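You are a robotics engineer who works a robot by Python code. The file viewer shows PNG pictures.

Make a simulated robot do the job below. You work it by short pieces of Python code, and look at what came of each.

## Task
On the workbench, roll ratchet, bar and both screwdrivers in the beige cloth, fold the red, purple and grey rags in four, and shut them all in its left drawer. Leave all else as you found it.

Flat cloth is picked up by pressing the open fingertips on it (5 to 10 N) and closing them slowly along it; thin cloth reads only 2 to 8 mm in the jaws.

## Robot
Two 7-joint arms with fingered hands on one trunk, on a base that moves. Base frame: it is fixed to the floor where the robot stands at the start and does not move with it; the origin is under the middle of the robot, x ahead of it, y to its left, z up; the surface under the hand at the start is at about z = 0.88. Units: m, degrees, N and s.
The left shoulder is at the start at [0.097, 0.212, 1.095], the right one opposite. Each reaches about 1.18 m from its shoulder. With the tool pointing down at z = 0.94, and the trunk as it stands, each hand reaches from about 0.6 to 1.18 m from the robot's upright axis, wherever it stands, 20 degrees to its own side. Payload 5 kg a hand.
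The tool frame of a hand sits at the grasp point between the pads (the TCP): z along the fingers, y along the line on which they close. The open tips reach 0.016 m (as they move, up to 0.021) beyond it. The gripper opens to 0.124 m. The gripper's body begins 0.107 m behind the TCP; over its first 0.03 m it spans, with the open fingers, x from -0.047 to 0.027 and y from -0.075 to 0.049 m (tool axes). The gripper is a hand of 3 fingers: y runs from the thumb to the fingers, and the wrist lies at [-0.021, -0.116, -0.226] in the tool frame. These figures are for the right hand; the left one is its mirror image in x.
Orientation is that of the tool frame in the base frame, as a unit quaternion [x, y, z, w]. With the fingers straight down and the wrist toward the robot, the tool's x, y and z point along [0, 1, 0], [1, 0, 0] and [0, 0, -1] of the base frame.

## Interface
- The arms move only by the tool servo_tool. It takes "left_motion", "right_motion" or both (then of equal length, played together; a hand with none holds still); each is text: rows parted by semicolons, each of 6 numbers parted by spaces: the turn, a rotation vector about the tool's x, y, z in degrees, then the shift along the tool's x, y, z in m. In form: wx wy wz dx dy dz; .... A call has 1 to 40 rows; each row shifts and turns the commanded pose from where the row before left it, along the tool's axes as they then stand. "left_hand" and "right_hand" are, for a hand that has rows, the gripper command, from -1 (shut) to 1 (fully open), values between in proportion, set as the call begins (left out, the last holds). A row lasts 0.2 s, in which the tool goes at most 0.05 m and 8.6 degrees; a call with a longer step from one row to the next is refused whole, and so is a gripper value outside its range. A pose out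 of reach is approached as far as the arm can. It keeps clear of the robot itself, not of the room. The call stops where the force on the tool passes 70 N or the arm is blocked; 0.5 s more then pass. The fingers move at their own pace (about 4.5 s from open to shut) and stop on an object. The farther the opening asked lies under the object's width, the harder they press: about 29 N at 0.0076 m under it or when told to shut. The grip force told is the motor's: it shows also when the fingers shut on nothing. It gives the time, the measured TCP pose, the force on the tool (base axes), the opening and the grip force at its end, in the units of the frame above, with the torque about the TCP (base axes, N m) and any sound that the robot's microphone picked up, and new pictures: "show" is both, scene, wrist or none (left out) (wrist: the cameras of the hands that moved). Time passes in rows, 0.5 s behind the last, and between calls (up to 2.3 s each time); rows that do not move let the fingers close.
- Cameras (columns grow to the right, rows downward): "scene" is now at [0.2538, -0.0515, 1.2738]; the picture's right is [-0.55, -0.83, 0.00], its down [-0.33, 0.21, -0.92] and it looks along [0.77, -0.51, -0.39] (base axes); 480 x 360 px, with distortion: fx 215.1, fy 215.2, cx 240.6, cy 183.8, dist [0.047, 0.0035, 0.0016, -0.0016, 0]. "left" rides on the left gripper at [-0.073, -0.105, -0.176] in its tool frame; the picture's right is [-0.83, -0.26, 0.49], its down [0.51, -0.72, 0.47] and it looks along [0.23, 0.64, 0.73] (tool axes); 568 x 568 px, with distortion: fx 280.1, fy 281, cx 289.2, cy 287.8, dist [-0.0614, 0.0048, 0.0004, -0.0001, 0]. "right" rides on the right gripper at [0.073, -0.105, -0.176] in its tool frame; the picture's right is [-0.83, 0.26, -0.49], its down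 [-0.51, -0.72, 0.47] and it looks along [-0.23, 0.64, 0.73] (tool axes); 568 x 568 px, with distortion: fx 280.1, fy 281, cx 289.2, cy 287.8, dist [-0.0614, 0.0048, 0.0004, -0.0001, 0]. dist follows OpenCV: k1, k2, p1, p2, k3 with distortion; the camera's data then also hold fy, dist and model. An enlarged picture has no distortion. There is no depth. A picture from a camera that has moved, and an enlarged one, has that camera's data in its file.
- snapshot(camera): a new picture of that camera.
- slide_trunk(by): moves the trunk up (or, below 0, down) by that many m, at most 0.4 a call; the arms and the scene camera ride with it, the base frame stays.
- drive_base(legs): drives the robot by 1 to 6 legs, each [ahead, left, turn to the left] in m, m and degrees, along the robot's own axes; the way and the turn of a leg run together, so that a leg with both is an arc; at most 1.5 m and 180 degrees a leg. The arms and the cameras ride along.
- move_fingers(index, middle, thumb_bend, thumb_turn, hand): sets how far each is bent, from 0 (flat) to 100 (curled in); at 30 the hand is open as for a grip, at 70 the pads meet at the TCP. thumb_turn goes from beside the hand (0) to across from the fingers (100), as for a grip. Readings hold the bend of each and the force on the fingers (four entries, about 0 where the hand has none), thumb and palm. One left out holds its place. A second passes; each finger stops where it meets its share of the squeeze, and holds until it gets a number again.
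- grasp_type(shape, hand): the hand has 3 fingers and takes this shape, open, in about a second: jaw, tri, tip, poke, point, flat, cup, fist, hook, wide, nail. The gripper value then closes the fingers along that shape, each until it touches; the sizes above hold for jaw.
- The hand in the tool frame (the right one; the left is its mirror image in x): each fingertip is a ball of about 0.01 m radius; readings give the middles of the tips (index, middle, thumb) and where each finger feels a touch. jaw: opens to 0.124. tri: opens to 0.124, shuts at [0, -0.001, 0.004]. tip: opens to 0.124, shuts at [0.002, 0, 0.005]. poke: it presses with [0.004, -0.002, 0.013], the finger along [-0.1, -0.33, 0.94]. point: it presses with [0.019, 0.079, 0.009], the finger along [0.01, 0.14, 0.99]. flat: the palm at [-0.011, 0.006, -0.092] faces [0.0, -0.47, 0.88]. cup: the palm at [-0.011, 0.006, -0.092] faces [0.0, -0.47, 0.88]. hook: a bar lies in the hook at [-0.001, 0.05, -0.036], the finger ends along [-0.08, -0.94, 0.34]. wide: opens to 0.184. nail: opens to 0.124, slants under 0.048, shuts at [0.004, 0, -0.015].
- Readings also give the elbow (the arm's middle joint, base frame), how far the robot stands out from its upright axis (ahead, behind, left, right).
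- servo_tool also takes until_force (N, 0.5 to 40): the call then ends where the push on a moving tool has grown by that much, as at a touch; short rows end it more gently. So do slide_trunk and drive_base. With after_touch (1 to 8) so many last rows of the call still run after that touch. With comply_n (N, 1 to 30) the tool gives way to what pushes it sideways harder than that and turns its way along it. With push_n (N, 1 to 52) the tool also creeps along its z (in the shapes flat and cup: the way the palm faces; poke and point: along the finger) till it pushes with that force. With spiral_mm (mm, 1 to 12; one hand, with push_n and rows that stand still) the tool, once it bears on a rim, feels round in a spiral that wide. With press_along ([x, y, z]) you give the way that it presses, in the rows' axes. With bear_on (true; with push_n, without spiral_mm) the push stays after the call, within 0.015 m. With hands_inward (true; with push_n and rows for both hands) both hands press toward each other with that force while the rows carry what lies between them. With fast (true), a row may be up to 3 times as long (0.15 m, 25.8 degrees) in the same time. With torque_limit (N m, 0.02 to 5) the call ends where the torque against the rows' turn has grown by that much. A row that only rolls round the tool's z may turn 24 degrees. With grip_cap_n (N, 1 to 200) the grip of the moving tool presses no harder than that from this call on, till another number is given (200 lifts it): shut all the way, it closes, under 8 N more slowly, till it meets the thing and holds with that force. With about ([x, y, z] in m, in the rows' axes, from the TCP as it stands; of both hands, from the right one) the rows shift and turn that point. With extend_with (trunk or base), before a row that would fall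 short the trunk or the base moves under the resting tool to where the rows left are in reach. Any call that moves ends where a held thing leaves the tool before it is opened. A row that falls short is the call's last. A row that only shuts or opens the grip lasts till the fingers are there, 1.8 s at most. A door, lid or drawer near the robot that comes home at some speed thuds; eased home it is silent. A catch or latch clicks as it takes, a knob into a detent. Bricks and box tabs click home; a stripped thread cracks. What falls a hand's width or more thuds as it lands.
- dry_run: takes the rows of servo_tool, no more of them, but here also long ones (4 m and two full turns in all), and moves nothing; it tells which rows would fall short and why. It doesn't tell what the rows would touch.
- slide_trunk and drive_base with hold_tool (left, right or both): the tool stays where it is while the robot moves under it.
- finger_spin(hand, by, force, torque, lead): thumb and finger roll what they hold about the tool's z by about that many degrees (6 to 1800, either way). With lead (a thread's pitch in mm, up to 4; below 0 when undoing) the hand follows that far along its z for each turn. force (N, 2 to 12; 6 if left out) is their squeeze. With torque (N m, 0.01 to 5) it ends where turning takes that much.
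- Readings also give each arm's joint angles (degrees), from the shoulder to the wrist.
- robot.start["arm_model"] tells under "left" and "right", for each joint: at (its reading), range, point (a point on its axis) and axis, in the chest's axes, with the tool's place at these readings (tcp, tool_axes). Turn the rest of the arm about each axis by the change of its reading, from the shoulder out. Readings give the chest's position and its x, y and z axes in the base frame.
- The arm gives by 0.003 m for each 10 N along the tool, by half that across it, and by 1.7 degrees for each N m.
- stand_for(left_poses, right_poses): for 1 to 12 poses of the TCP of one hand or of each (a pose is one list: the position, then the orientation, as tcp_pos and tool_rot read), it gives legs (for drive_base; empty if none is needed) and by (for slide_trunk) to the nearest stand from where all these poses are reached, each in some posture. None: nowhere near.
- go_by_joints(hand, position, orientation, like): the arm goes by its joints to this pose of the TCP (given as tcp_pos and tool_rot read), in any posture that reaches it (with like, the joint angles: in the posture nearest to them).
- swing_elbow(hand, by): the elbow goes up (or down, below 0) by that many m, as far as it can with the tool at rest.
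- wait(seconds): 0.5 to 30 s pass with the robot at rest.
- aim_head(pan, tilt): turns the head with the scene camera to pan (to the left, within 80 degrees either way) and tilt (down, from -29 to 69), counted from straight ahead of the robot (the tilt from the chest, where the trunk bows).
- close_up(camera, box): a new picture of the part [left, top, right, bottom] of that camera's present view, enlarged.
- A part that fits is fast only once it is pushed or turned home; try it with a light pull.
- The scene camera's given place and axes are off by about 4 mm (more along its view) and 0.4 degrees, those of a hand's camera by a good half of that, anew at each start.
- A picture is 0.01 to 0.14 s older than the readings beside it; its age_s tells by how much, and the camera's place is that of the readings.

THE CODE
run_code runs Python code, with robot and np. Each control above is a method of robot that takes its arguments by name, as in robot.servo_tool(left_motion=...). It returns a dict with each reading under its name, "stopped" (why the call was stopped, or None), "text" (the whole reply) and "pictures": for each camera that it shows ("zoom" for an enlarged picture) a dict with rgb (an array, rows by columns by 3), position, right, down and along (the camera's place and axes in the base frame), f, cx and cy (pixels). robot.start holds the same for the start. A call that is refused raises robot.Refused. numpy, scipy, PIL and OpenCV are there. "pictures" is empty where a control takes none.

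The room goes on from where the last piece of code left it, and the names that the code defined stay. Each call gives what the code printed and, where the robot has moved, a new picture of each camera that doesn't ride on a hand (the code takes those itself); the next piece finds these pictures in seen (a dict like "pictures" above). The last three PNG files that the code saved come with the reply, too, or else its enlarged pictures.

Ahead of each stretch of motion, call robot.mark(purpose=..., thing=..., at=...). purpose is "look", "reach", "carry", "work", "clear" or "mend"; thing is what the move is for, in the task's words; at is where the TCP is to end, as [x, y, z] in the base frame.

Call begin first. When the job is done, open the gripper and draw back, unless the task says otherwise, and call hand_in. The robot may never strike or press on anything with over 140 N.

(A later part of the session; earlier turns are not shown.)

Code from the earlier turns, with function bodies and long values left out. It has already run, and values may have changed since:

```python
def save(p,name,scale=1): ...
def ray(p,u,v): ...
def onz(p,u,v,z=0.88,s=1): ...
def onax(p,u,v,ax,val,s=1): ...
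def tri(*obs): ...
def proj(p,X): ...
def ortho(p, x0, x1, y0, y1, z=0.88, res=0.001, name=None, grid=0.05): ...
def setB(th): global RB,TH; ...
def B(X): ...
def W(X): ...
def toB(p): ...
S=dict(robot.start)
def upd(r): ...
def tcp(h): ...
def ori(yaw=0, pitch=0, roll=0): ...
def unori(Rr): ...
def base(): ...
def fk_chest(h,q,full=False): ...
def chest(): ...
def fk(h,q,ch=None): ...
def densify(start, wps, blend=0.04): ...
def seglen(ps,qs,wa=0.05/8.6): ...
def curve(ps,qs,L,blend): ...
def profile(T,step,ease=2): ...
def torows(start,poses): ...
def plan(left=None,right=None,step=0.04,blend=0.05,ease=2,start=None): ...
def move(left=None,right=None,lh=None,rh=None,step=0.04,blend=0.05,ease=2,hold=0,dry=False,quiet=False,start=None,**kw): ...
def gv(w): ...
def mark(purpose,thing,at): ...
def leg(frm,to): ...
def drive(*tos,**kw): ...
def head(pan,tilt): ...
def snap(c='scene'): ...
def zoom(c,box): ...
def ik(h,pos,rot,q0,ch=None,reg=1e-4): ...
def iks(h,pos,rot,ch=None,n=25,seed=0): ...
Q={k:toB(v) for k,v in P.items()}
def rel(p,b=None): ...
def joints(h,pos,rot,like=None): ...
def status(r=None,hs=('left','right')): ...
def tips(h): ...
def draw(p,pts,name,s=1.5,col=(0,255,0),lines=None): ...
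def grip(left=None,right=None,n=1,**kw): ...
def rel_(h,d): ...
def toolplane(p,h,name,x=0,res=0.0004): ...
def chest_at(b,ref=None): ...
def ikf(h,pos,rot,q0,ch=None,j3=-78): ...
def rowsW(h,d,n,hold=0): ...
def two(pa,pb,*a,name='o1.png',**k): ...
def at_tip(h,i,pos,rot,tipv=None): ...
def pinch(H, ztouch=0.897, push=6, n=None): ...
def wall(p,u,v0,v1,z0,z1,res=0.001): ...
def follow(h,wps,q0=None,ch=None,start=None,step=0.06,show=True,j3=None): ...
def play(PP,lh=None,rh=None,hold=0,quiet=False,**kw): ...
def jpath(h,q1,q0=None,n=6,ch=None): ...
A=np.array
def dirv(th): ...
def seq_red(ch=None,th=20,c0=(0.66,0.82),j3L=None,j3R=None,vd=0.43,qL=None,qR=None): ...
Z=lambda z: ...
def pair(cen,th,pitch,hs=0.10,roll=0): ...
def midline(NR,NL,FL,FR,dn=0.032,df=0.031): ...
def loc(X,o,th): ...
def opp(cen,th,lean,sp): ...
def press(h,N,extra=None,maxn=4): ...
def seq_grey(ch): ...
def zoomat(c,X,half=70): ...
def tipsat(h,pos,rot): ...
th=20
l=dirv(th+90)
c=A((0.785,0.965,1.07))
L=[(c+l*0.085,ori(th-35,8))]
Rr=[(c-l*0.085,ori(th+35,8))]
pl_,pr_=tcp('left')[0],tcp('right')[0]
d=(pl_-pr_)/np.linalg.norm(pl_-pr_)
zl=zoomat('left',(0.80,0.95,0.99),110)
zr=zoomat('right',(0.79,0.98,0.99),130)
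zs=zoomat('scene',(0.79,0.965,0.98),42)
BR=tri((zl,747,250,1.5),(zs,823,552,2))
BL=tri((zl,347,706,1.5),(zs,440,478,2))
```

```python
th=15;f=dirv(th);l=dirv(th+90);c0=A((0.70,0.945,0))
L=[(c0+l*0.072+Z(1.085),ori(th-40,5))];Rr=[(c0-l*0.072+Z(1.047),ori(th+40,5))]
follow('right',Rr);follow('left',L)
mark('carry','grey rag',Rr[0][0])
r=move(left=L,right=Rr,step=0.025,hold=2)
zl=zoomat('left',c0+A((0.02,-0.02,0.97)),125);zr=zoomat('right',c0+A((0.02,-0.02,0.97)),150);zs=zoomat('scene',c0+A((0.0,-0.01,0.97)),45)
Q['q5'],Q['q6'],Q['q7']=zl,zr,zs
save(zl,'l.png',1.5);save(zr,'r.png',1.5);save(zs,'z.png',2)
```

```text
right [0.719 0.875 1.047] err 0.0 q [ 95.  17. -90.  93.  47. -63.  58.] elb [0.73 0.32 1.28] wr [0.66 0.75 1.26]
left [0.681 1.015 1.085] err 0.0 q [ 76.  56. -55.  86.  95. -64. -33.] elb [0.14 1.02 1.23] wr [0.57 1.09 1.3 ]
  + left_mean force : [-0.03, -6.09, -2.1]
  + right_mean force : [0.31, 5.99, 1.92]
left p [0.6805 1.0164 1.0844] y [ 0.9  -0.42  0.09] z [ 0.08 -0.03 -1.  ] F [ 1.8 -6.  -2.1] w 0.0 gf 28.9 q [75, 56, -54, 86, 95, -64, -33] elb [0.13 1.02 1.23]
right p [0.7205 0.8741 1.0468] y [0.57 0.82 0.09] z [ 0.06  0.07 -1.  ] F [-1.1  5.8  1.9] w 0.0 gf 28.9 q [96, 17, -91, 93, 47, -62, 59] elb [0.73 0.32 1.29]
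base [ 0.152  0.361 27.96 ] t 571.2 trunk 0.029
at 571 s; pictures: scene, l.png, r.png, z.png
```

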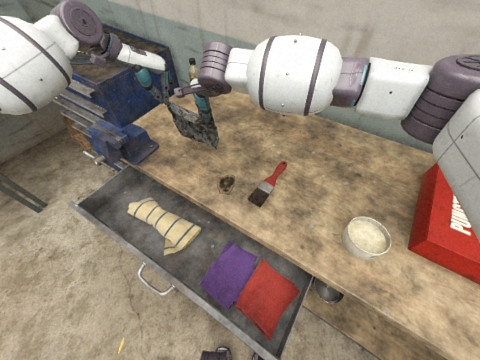

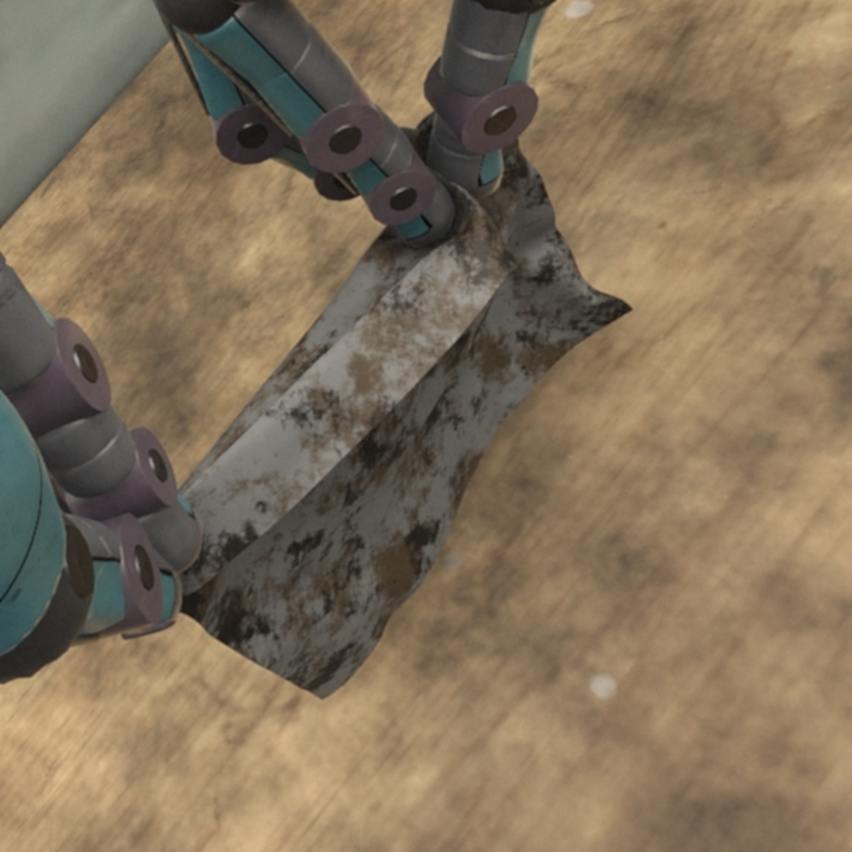

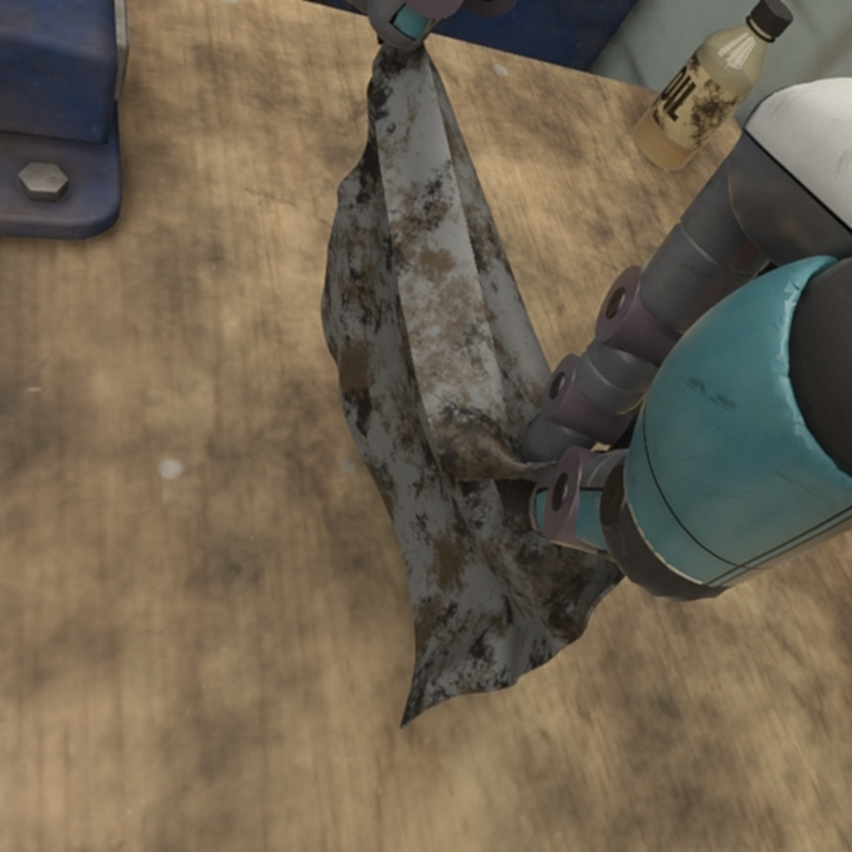

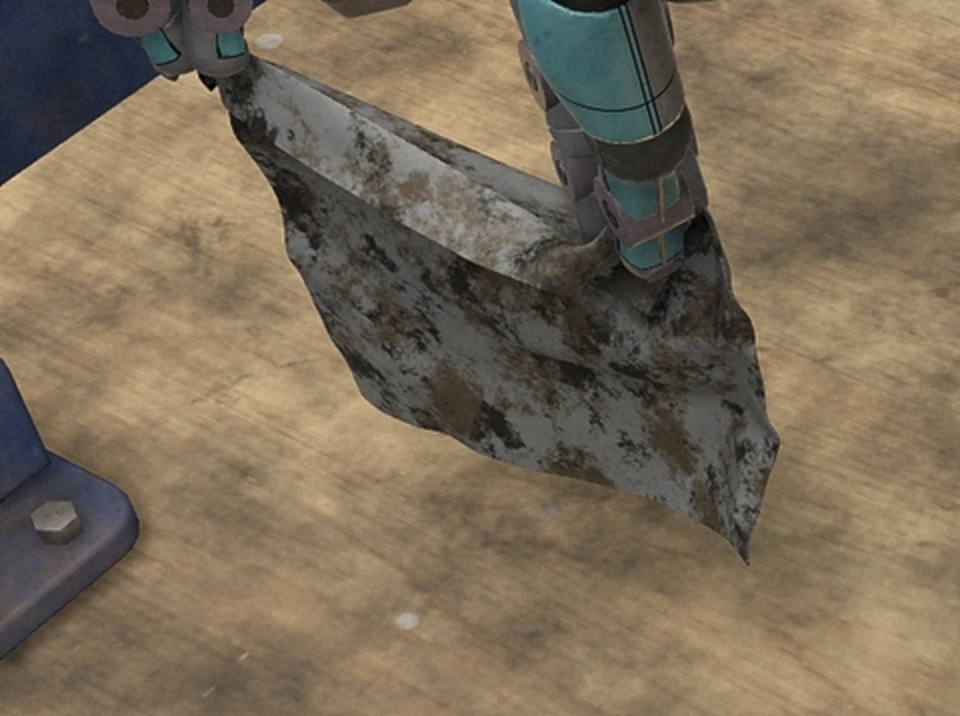

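```python
o=c0
def L3(X): d=A(X)-o; return np.round([d@f,d@l,X[2]],3)
for n,a in [('BR',((zl,632,309,1.5),(zs,749,565,2),(zr,401,728,1.5))),('BL',((zl,324,699,1.5),(zs,366,398,2))),('brown',((zl,395,567,1.5),(zs,455,392,2),(zr,357,365,1.5))),('brown2',((zl,495,358,1.5),(zs,672,440,2),(zr,452,560,1.5))),('kinkR',((zl,587,287,1.5),(zs,779,440,2),(zr,515,685,1.5))),('topkink',((zl,510,270,1.5),(zs,570,300,2),(zr,452,477,1.5)))]:
    X,e=tri(*a);print(n,L3(X),e)
print(L3(tcp('left')[0]),L3(tcp('right')[0]))
save(zoomat('left',tcp('right')[0],50),'l.png',1.5);save(zoomat('right',tcp('left')[0],50),'r.png',1.5)
```

```text
BR [-0.025 -0.114  0.924] [0.0019, 0.0021, 0.0037]
BL [0.034 0.07  0.902] [0.0008, 0.0008]
brown [0.014 0.018 0.935] [0.0006, 0.0033, 0.0033]
brown2 [ 0.01  -0.072  0.941] [0.0009, 0.0017, 0.0025]
kinkR [-0.001 -0.116  0.951] [0.0146, 0.0101, 0.0055]
topkink [-0.021 -0.059  1.022] [0.0005, 0.0032, 0.0036]
[-0.     0.074  1.084] [ 0.001 -0.074  1.047]
at 572 s; pictures: l.png, r.png
```

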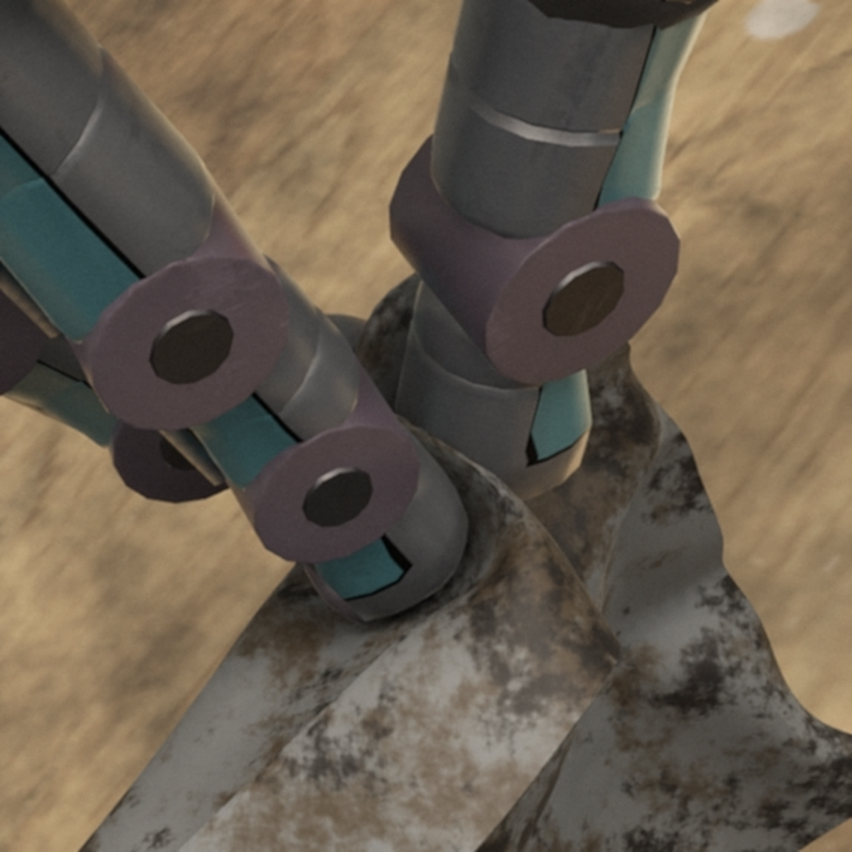

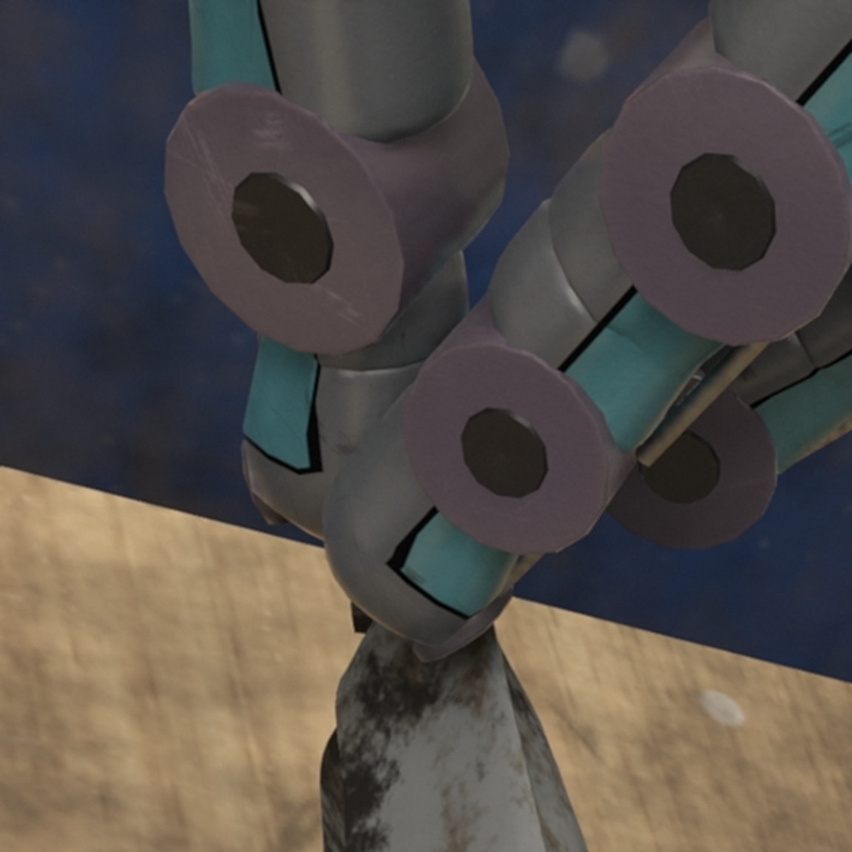

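```python
def hands(s,zl_,zr_,hs=0.069,ds=0.0,pit=5,yw=40,dl=0.0):
    return (c0+f*s+l*(hs+dl)+Z(zl_),ori(th-yw,pit)),(c0+f*(s+ds)-l*(hs-dl)+Z(zr_),ori(th+yw,pit))
W_=[hands(0.03,1.058,1.020,pit=3),hands(0.095,1.040,1.002,pit=0),hands(0.175,0.985,0.947,pit=0)]
L=[w[0] for w in W_];Rr=[w[1] for w in W_]
mark('work','grey rag',Rr[-1][0])
r=move(left=L,right=Rr,step=0.015,blend=0.03,hold=1)
X=c0+f*0.13+Z(0.9)
zl=zoomat('left',X,150);zr=zoomat('right',X,170);zs=zoomat('scene',X+Z(0.02),42)
Q['q8'],Q['q9'],Q['q10']=zl,zr,zs
save(zl,'l.png',1.5);save(zr,'r.png',1.5);save(zs,'z.png',2)
```

```text
left p [0.8507 1.0592 0.9847] y [ 0.91 -0.42  0.  ] z [ 0.  0. -1.] F [ 0.9 -1.9 -0.8] w 0.0 gf 29.1 q [85, 27, -58, 37, 90, -66, -54] elb [0.36 0.93 1.23]
right p [0.8869 0.9216 0.9449] y [ 0.57  0.82 -0.01] z [-0.   -0.01 -1.  ] F [-0.6  1.8  0.9] w 0.0 gf 29.0 q [91, 5, -90, 50, 65, -47, 27] elb [0.69 0.41 1.25]
base [ 0.152  0.361 27.96 ] t 575.6 trunk 0.029
at 576 s; pictures: scene, l.png, r.png, z.png
```

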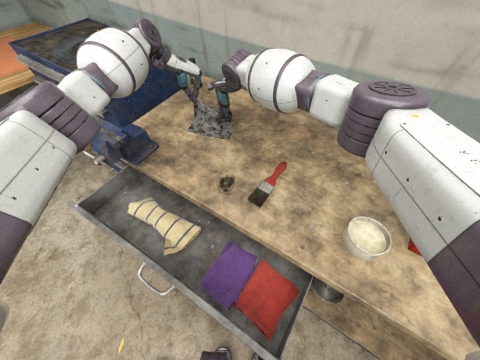

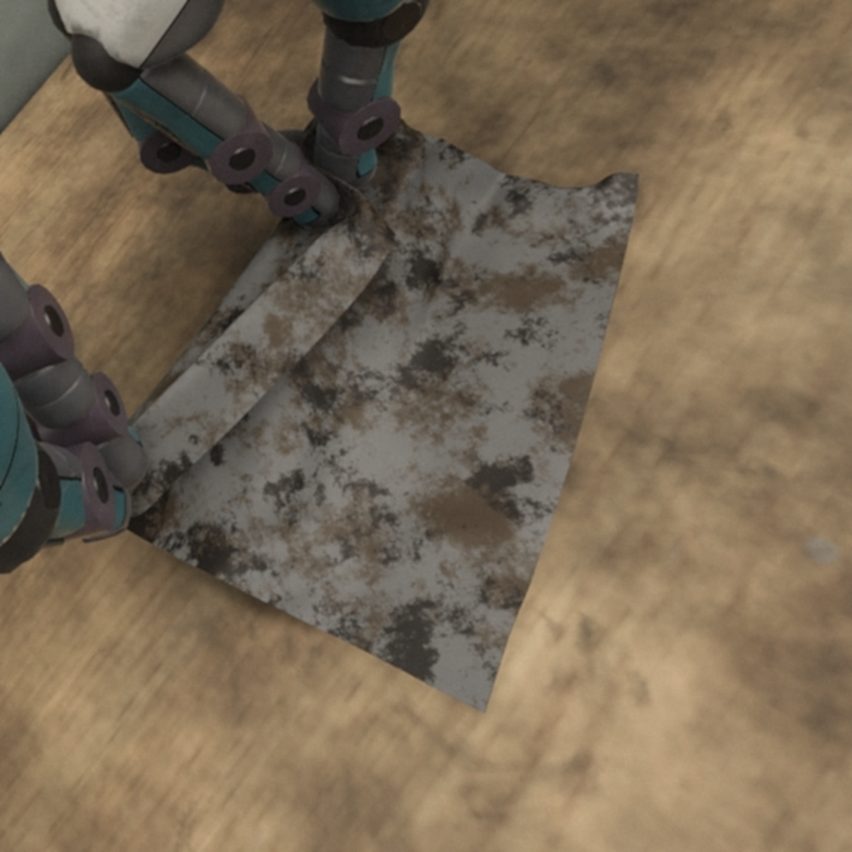

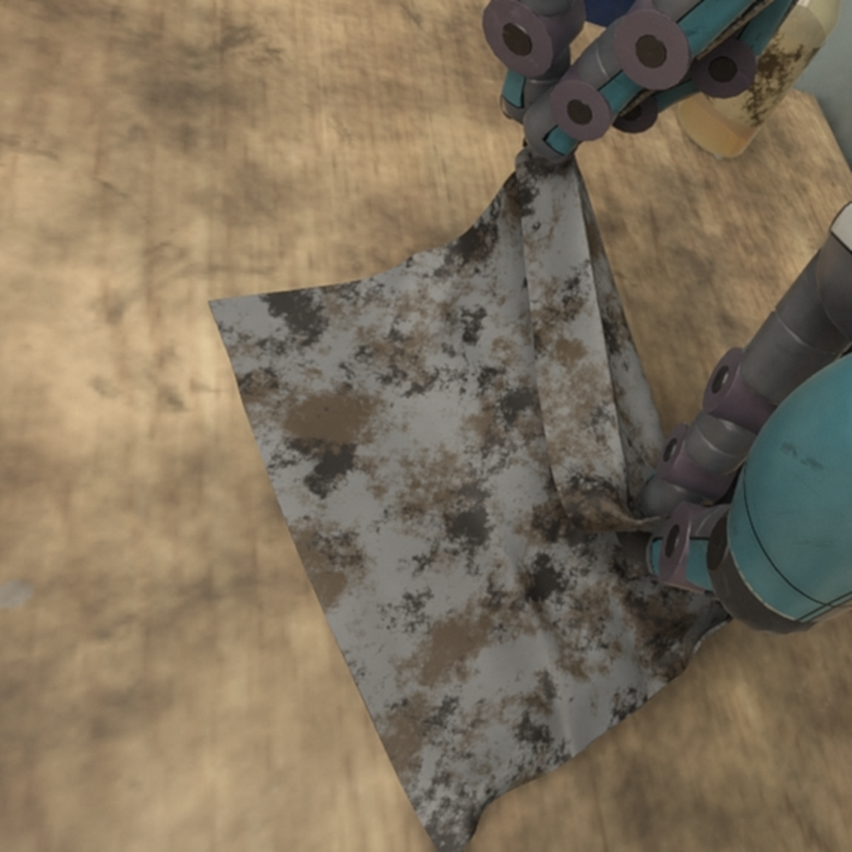

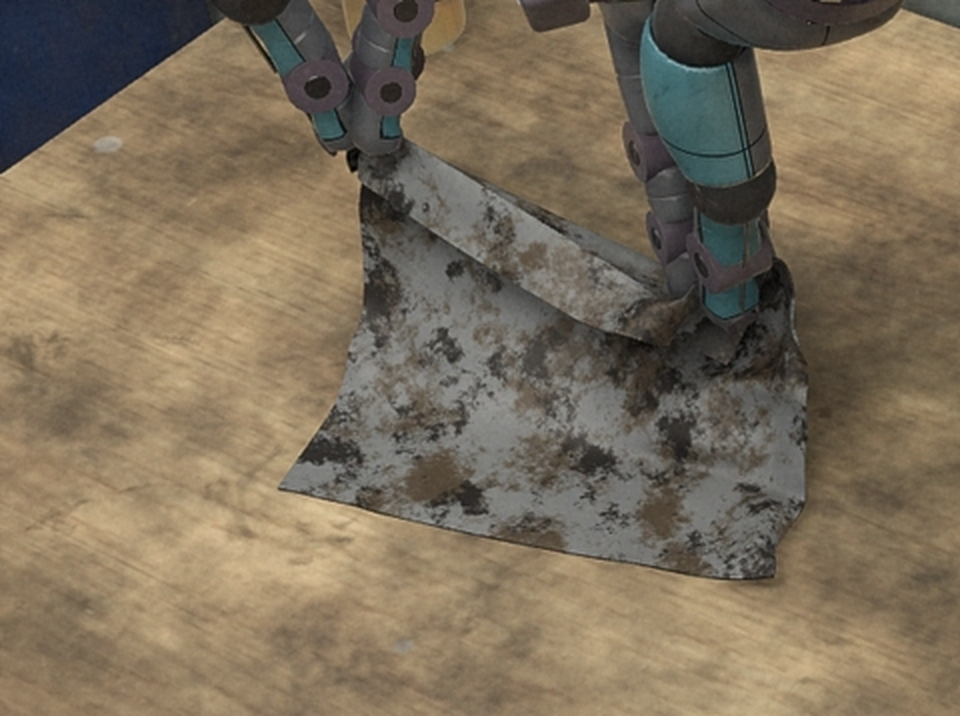

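```python
print('BL',L3(onz(zl,486,712,0.885,1.5)),L3(onz(zr,209,301,0.885,1.5)),L3(onz(zs,279,488,0.885,2)),tri((zl,486,712,1.5),(zr,209,301,1.5),(zs,279,488,2)))
print('BR',L3(onz(zl,638,174,0.885,1.5)),L3(onz(zs,775,577,0.885,2)),L3(tri((zl,638,174,1.5),(zs,775,577,2))[0]))
pr=snap('right');pl=snap('left')
ortho(pr,0.70,0.95,0.80,1.10,z=0.885,res=0.0004,name='r.png');ortho(pl,0.70,0.95,0.80,1.10,z=0.885,res=0.0004,name='l.png')
print(L3(tcp('left')[0]),L3(tcp('right')[0]))
```

```text
BL [0.078 0.076 0.885] [0.074 0.074 0.885] [0.078 0.068 0.885] (array([0.7558, 1.0358, 0.8835]), [0.0031, 0.0037, 0.0048])
BR [ 0.089 -0.125  0.885] [ 0.09  -0.128  0.885] [ 0.09  -0.127  0.884]
[0.175 0.071 0.985] [ 0.174 -0.071  0.945]
at 576 s; pictures: r.png, l.png
```

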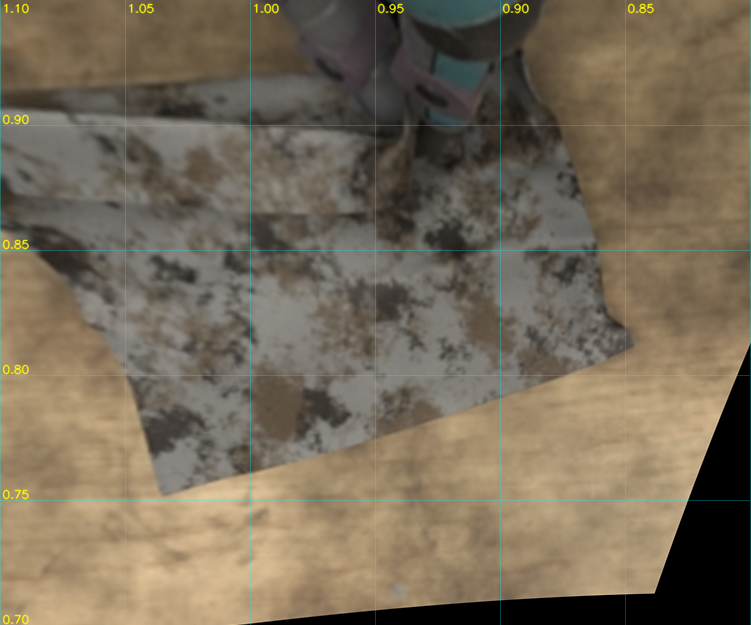

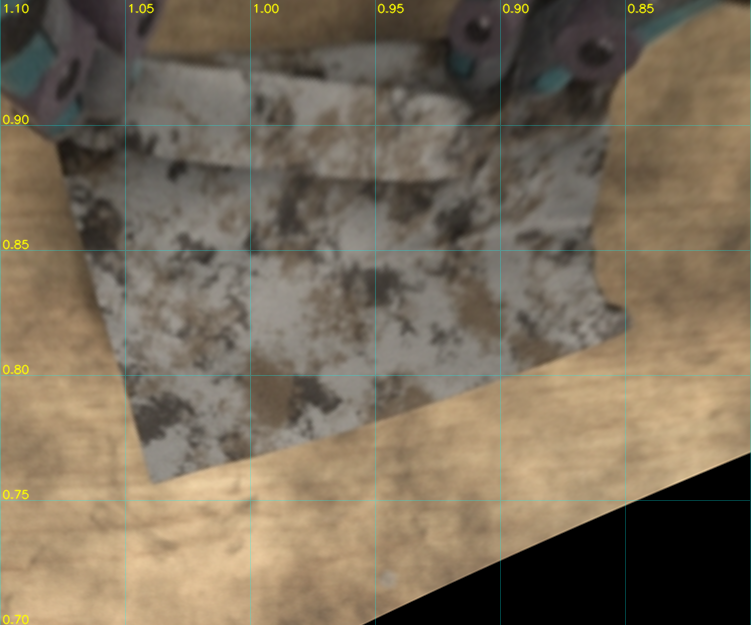

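```python
def P3(s,t,z): return c0+f*s+l*t+Z(z)
L=[(P3(0.170,0.070,0.962),ori(-25,0)),(P3(0.135,0.067,0.946),ori(-24,3)),(P3(0.106,0.0645,0.910),ori(-24,3))]
Rr=[(P3(0.173,-0.073,0.932),ori(56,0)),(P3(0.153,-0.076,0.925),ori(57,3)),(P3(0.134,-0.077,0.909),ori(58,3))]
mark('work','grey rag',Rr[-1][0])
r=move(left=L,right=Rr,step=0.012,blend=0.025,hold=1)
X=P3(0.13,-0.02,0.89)
zl=zoomat('left',X,190);zr=zoomat('right',X,190);zs=zoomat('scene',X+Z(0.01),36)
Q['q8'],Q['q9'],Q['q10']=zl,zr,zs
save(zl,'l.png',1.5);save(zr,'r.png',1.5);save(zs,'z.png',2)
```

```text
left p [0.7853 1.0353 0.9111] y [ 0.91 -0.4   0.05] z [ 0.05 -0.02 -1.  ] F [ 0.8 -0.2  0. ] w 0.0 gf 29.3 q [73, 38, -57, 58, 91, -58, -47] elb [0.26 0.96 1.16]
right p [0.8504 0.9044 0.9081] y [0.53 0.85 0.05] z [ 0.02  0.04 -1.  ] F [-0.   0.5  0. ] w 0.0 gf 28.8 q [88, 10, -93, 62, 57, -43, 35] elb [0.7  0.37 1.22]
base [ 0.152  0.361 27.96 ] t 579.0 trunk 0.029
at 579 s; pictures: scene, l.png, r.png, z.png
```

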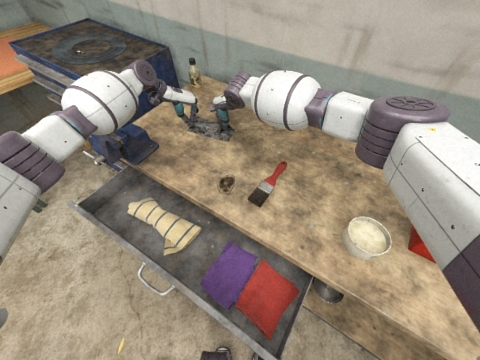

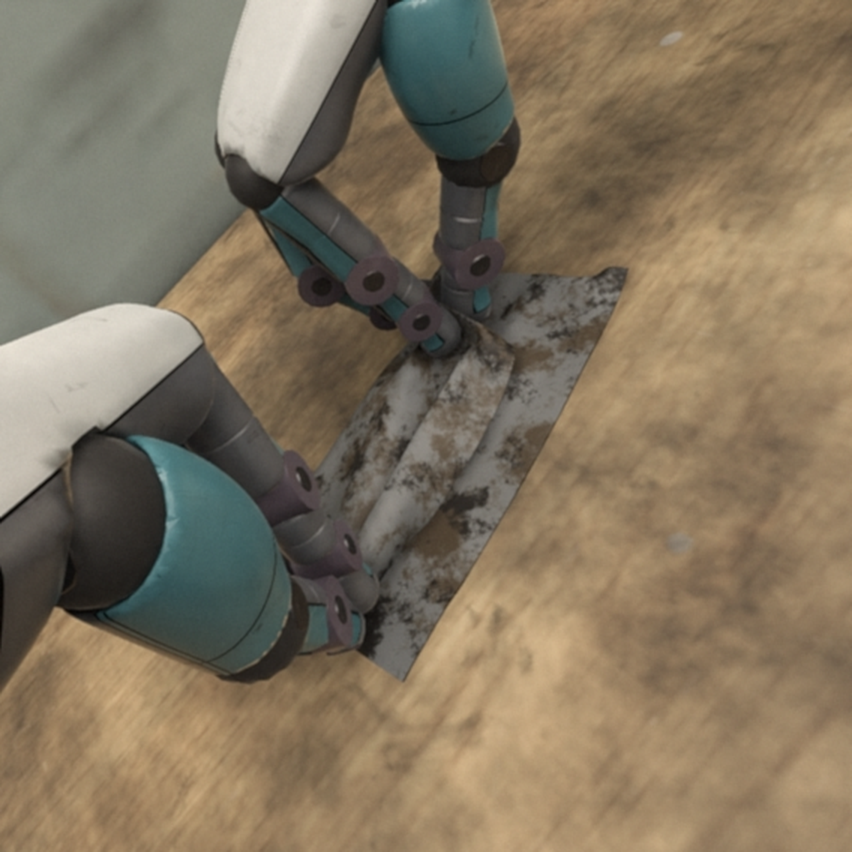

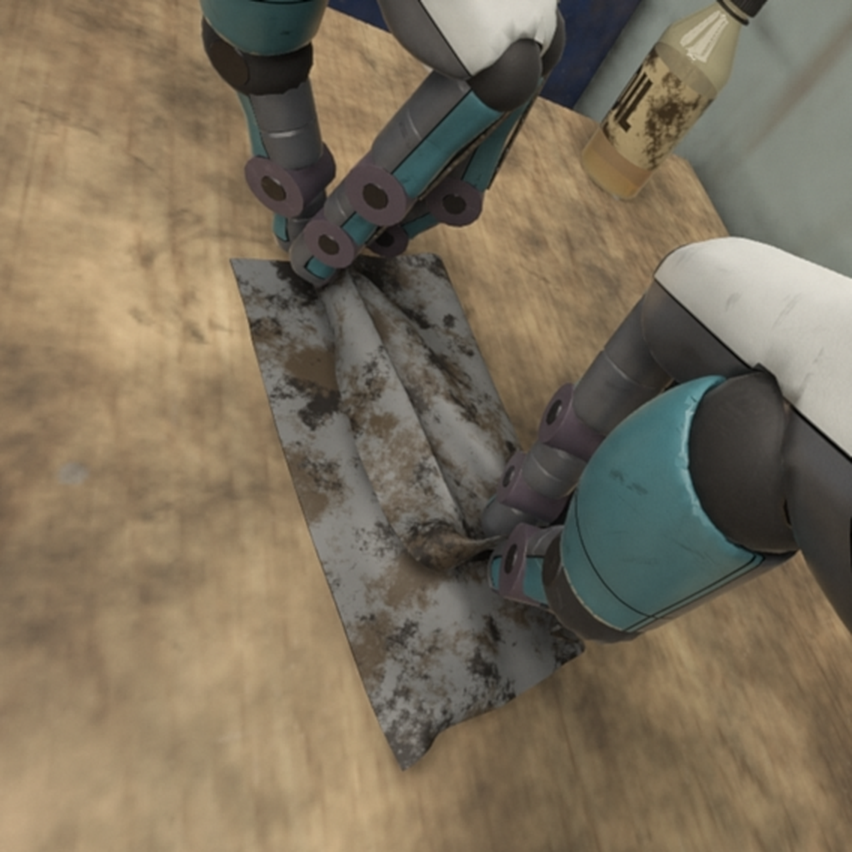

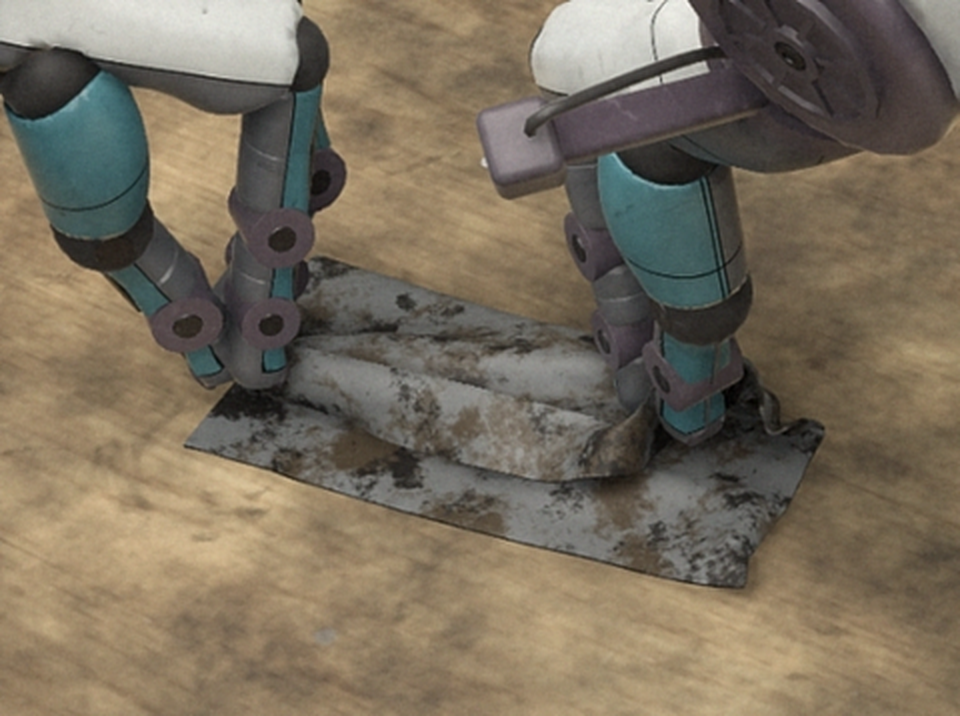

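```python
pr=snap('right');pl=snap('left')
ortho(zr,0.72,0.93,0.81,1.10,z=0.887,res=0.00035,name='r.png');ortho(zl,0.72,0.93,0.81,1.10,z=0.887,res=0.00035,name='l.png')
print('spineL',L3(tri((zr,440,256,1.5),(zs,322,259,2))[0]),'spineR',L3(tri((zr,584,648,1.5),(zs,824,430,2))[0]))
print('BL',L3(onz(zl,405,681,0.885,1.5)),L3(onz(zr,231,260,0.885,1.5)),'BR',L3(onz(zl,628,268,0.885,1.5)),L3(onz(zr,403,770,0.885,1.5)))
print('top hem',L3(onz(zr,355,450,0.892,1.5)),L3(onz(zr,410,555,0.892,1.5)),L3(onz(zr,335,360,0.892,1.5)),L3(onz(zl,478,445,0.892,1.5)),L3(onz(zl,515,355,0.892,1.5)))
save(zoomat('scene',tcp('right')[0]-Z(0.015),16),'z.png',1.8)
```

```text
spineL [0.149 0.046 0.916] spineR [ 0.159 -0.124  0.878]
BL [0.081 0.077 0.885] [0.077 0.073 0.885] BR [ 0.077 -0.125  0.885] [ 0.07  -0.124  0.885]
top hem [ 0.092 -0.023  0.892] [ 0.095 -0.066  0.892] [0.098 0.016 0.892] [ 0.097 -0.02   0.892] [ 0.103 -0.067  0.892]
at 582 s; pictures: r.png, l.png, z.png
```

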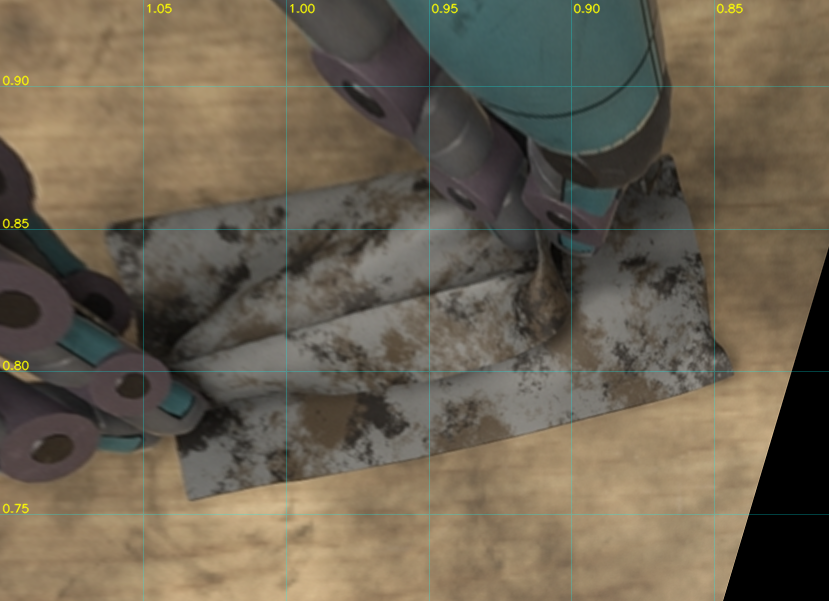

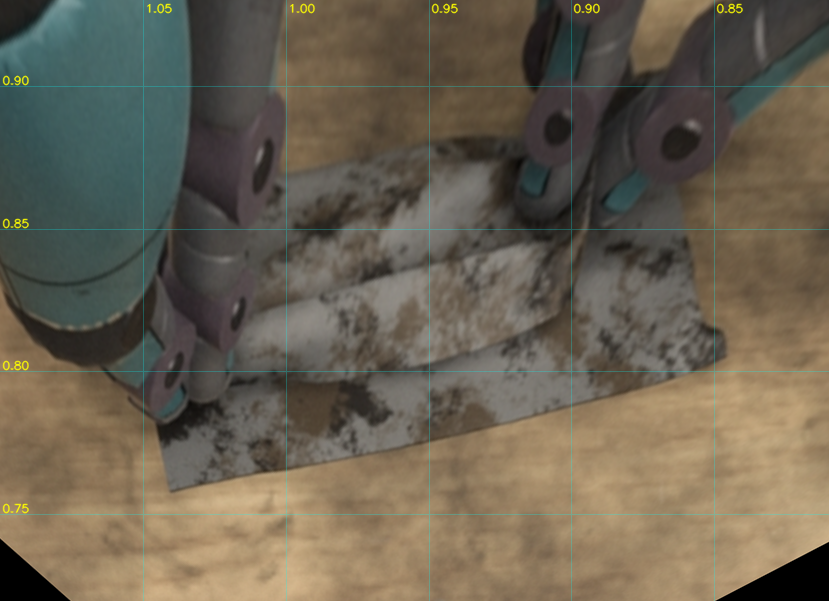

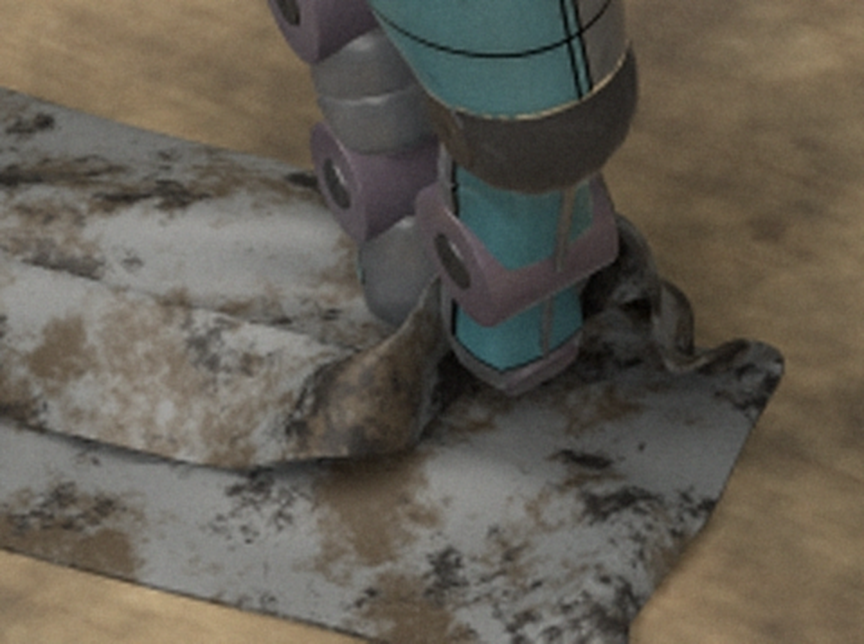

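```python
L=[(P3(0.097,0.0655,0.912),ori(-26,5))]
Rr=[(P3(0.117,-0.079,0.914),ori(56,5))]
mark('work','grey rag',Rr[-1][0])
r=move(left=L,right=Rr,step=0.006,ease=0)
save(zoomat('scene',X+Z(0.01),36),'z0.png',2)
mark('clear','grey rag',Rr[-1][0])
r=grip(left=gv(0.04),right=gv(0.04),n=1)
zl=zoomat('left',X,190);zr=zoomat('right',X,190);zs=zoomat('scene',X+Z(0.01),36)
save(zr,'r.png',1.5);save(zs,'z.png',2)
```

```text
left p [0.7767 1.0341 0.9127] y [ 0.9  -0.44  0.09] z [ 0.08 -0.04 -1.  ] F [ 0.9 -0.3  0.1] w 0.0 gf 28.9 q [71, 39, -55, 58, 94, -58, -51] elb [0.25 0.97 1.16]
right p [0.8333 0.8985 0.9147] y [0.56 0.83 0.09] z [ 0.05  0.08 -1.  ] F [-0.1  0.2 -0.1] w 0.0 gf 29.1 q [88, 12, -92, 68, 49, -44, 44] elb [0.71 0.35 1.22]
base [ 0.152  0.361 27.96 ] t 583.5 trunk 0.029
  + left_mean force : [0.8, -0.29, 0.07]
  + right_mean force : [-0.05, 0.07, -0.04]
left p [0.7767 1.0341 0.9125] y [ 0.9  -0.44  0.09] z [ 0.08 -0.04 -1.  ] F [0.8 0.  0.1] w 0.0389 gf 0.0 q [71, 39, -55, 58, 94, -58, -51] elb [0.25 0.97 1.16]
right p [0.8331 0.8988 0.9145] y [0.56 0.83 0.09] z [ 0.05  0.07 -1.  ] F [ 0.  -0.1  0. ] w 0.0392 gf 0.1 q [88, 12, -92, 68, 49, -44, 44] elb [0.71 0.35 1.22]
base [ 0.152  0.361 27.96 ] t 584.7 trunk 0.029
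at 585 s; pictures: scene, z0.png, r.png, z.png
```

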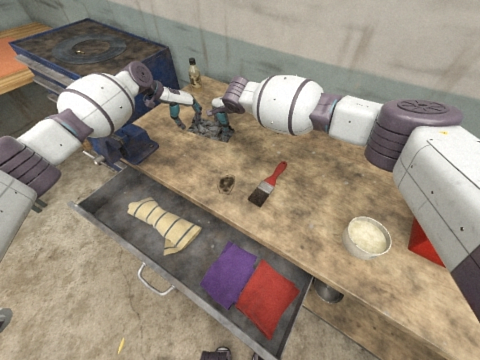

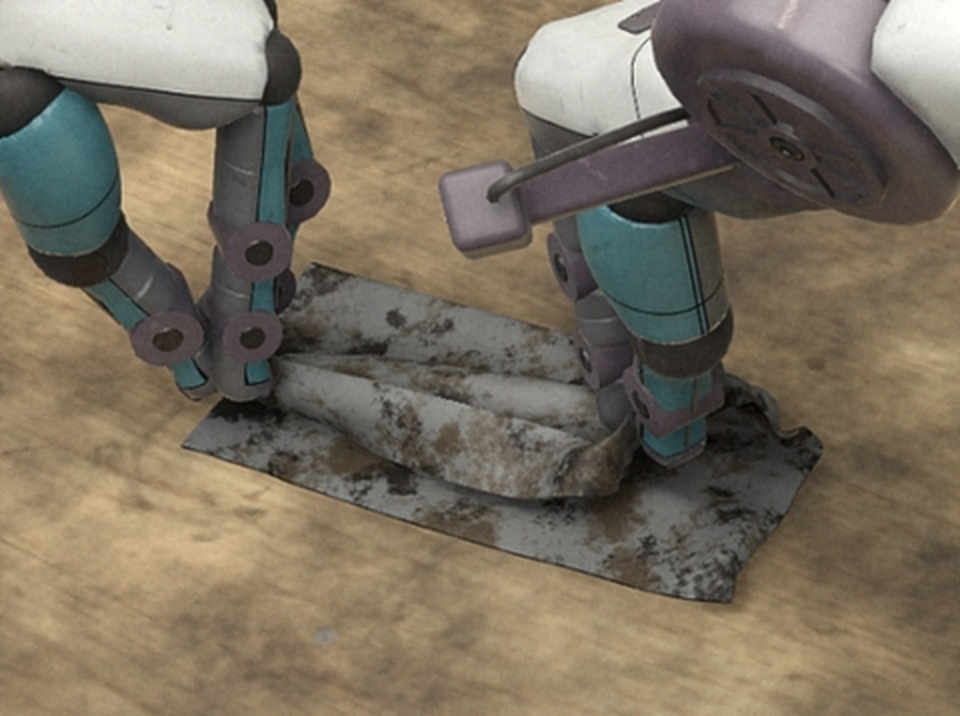

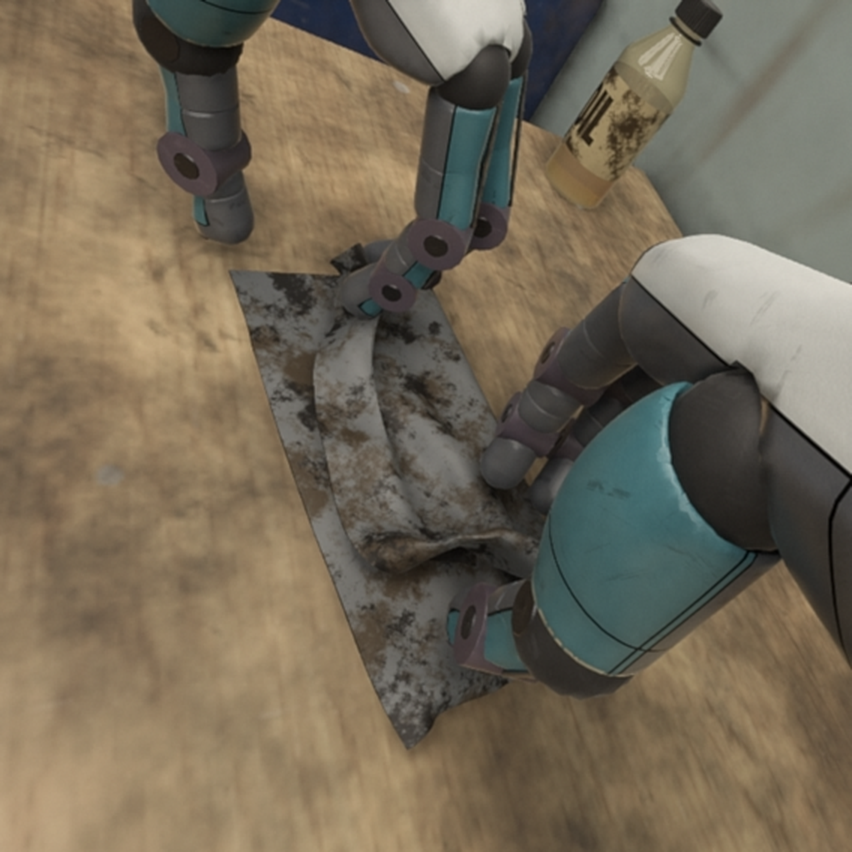

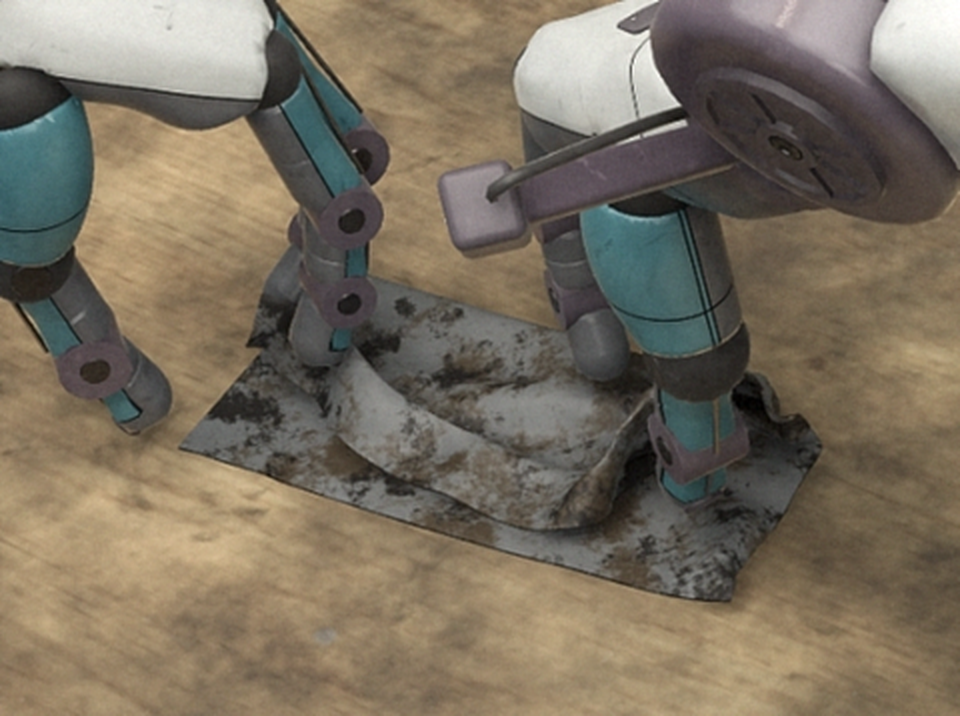

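```python
XL=tcp('left')[0]+dirv(-26)*0.03-Z(0.01)
save(zoomat('left',XL,60),'l.png',1.4);save(zoomat('right',XL,55),'r.png',1.4);save(zoomat('left',tcp('right')[0]-Z(0.02),60),'z.png',1.4)
print(S['left_fingertips'],S['left_finger forces'],S['left_bend'])
```

```text
[[-0.0093, 0.0287, 0.0049], [0.0161, 0.0303, 0.0045], [0.0006, -0.0304, 0.0039]] [0.0, 0.1, 0.1, 0.0, 0.0, 0.1] [58.0, 57.0, 58.0, 100.0]
at 585 s; pictures: l.png, r.png, z.png
```

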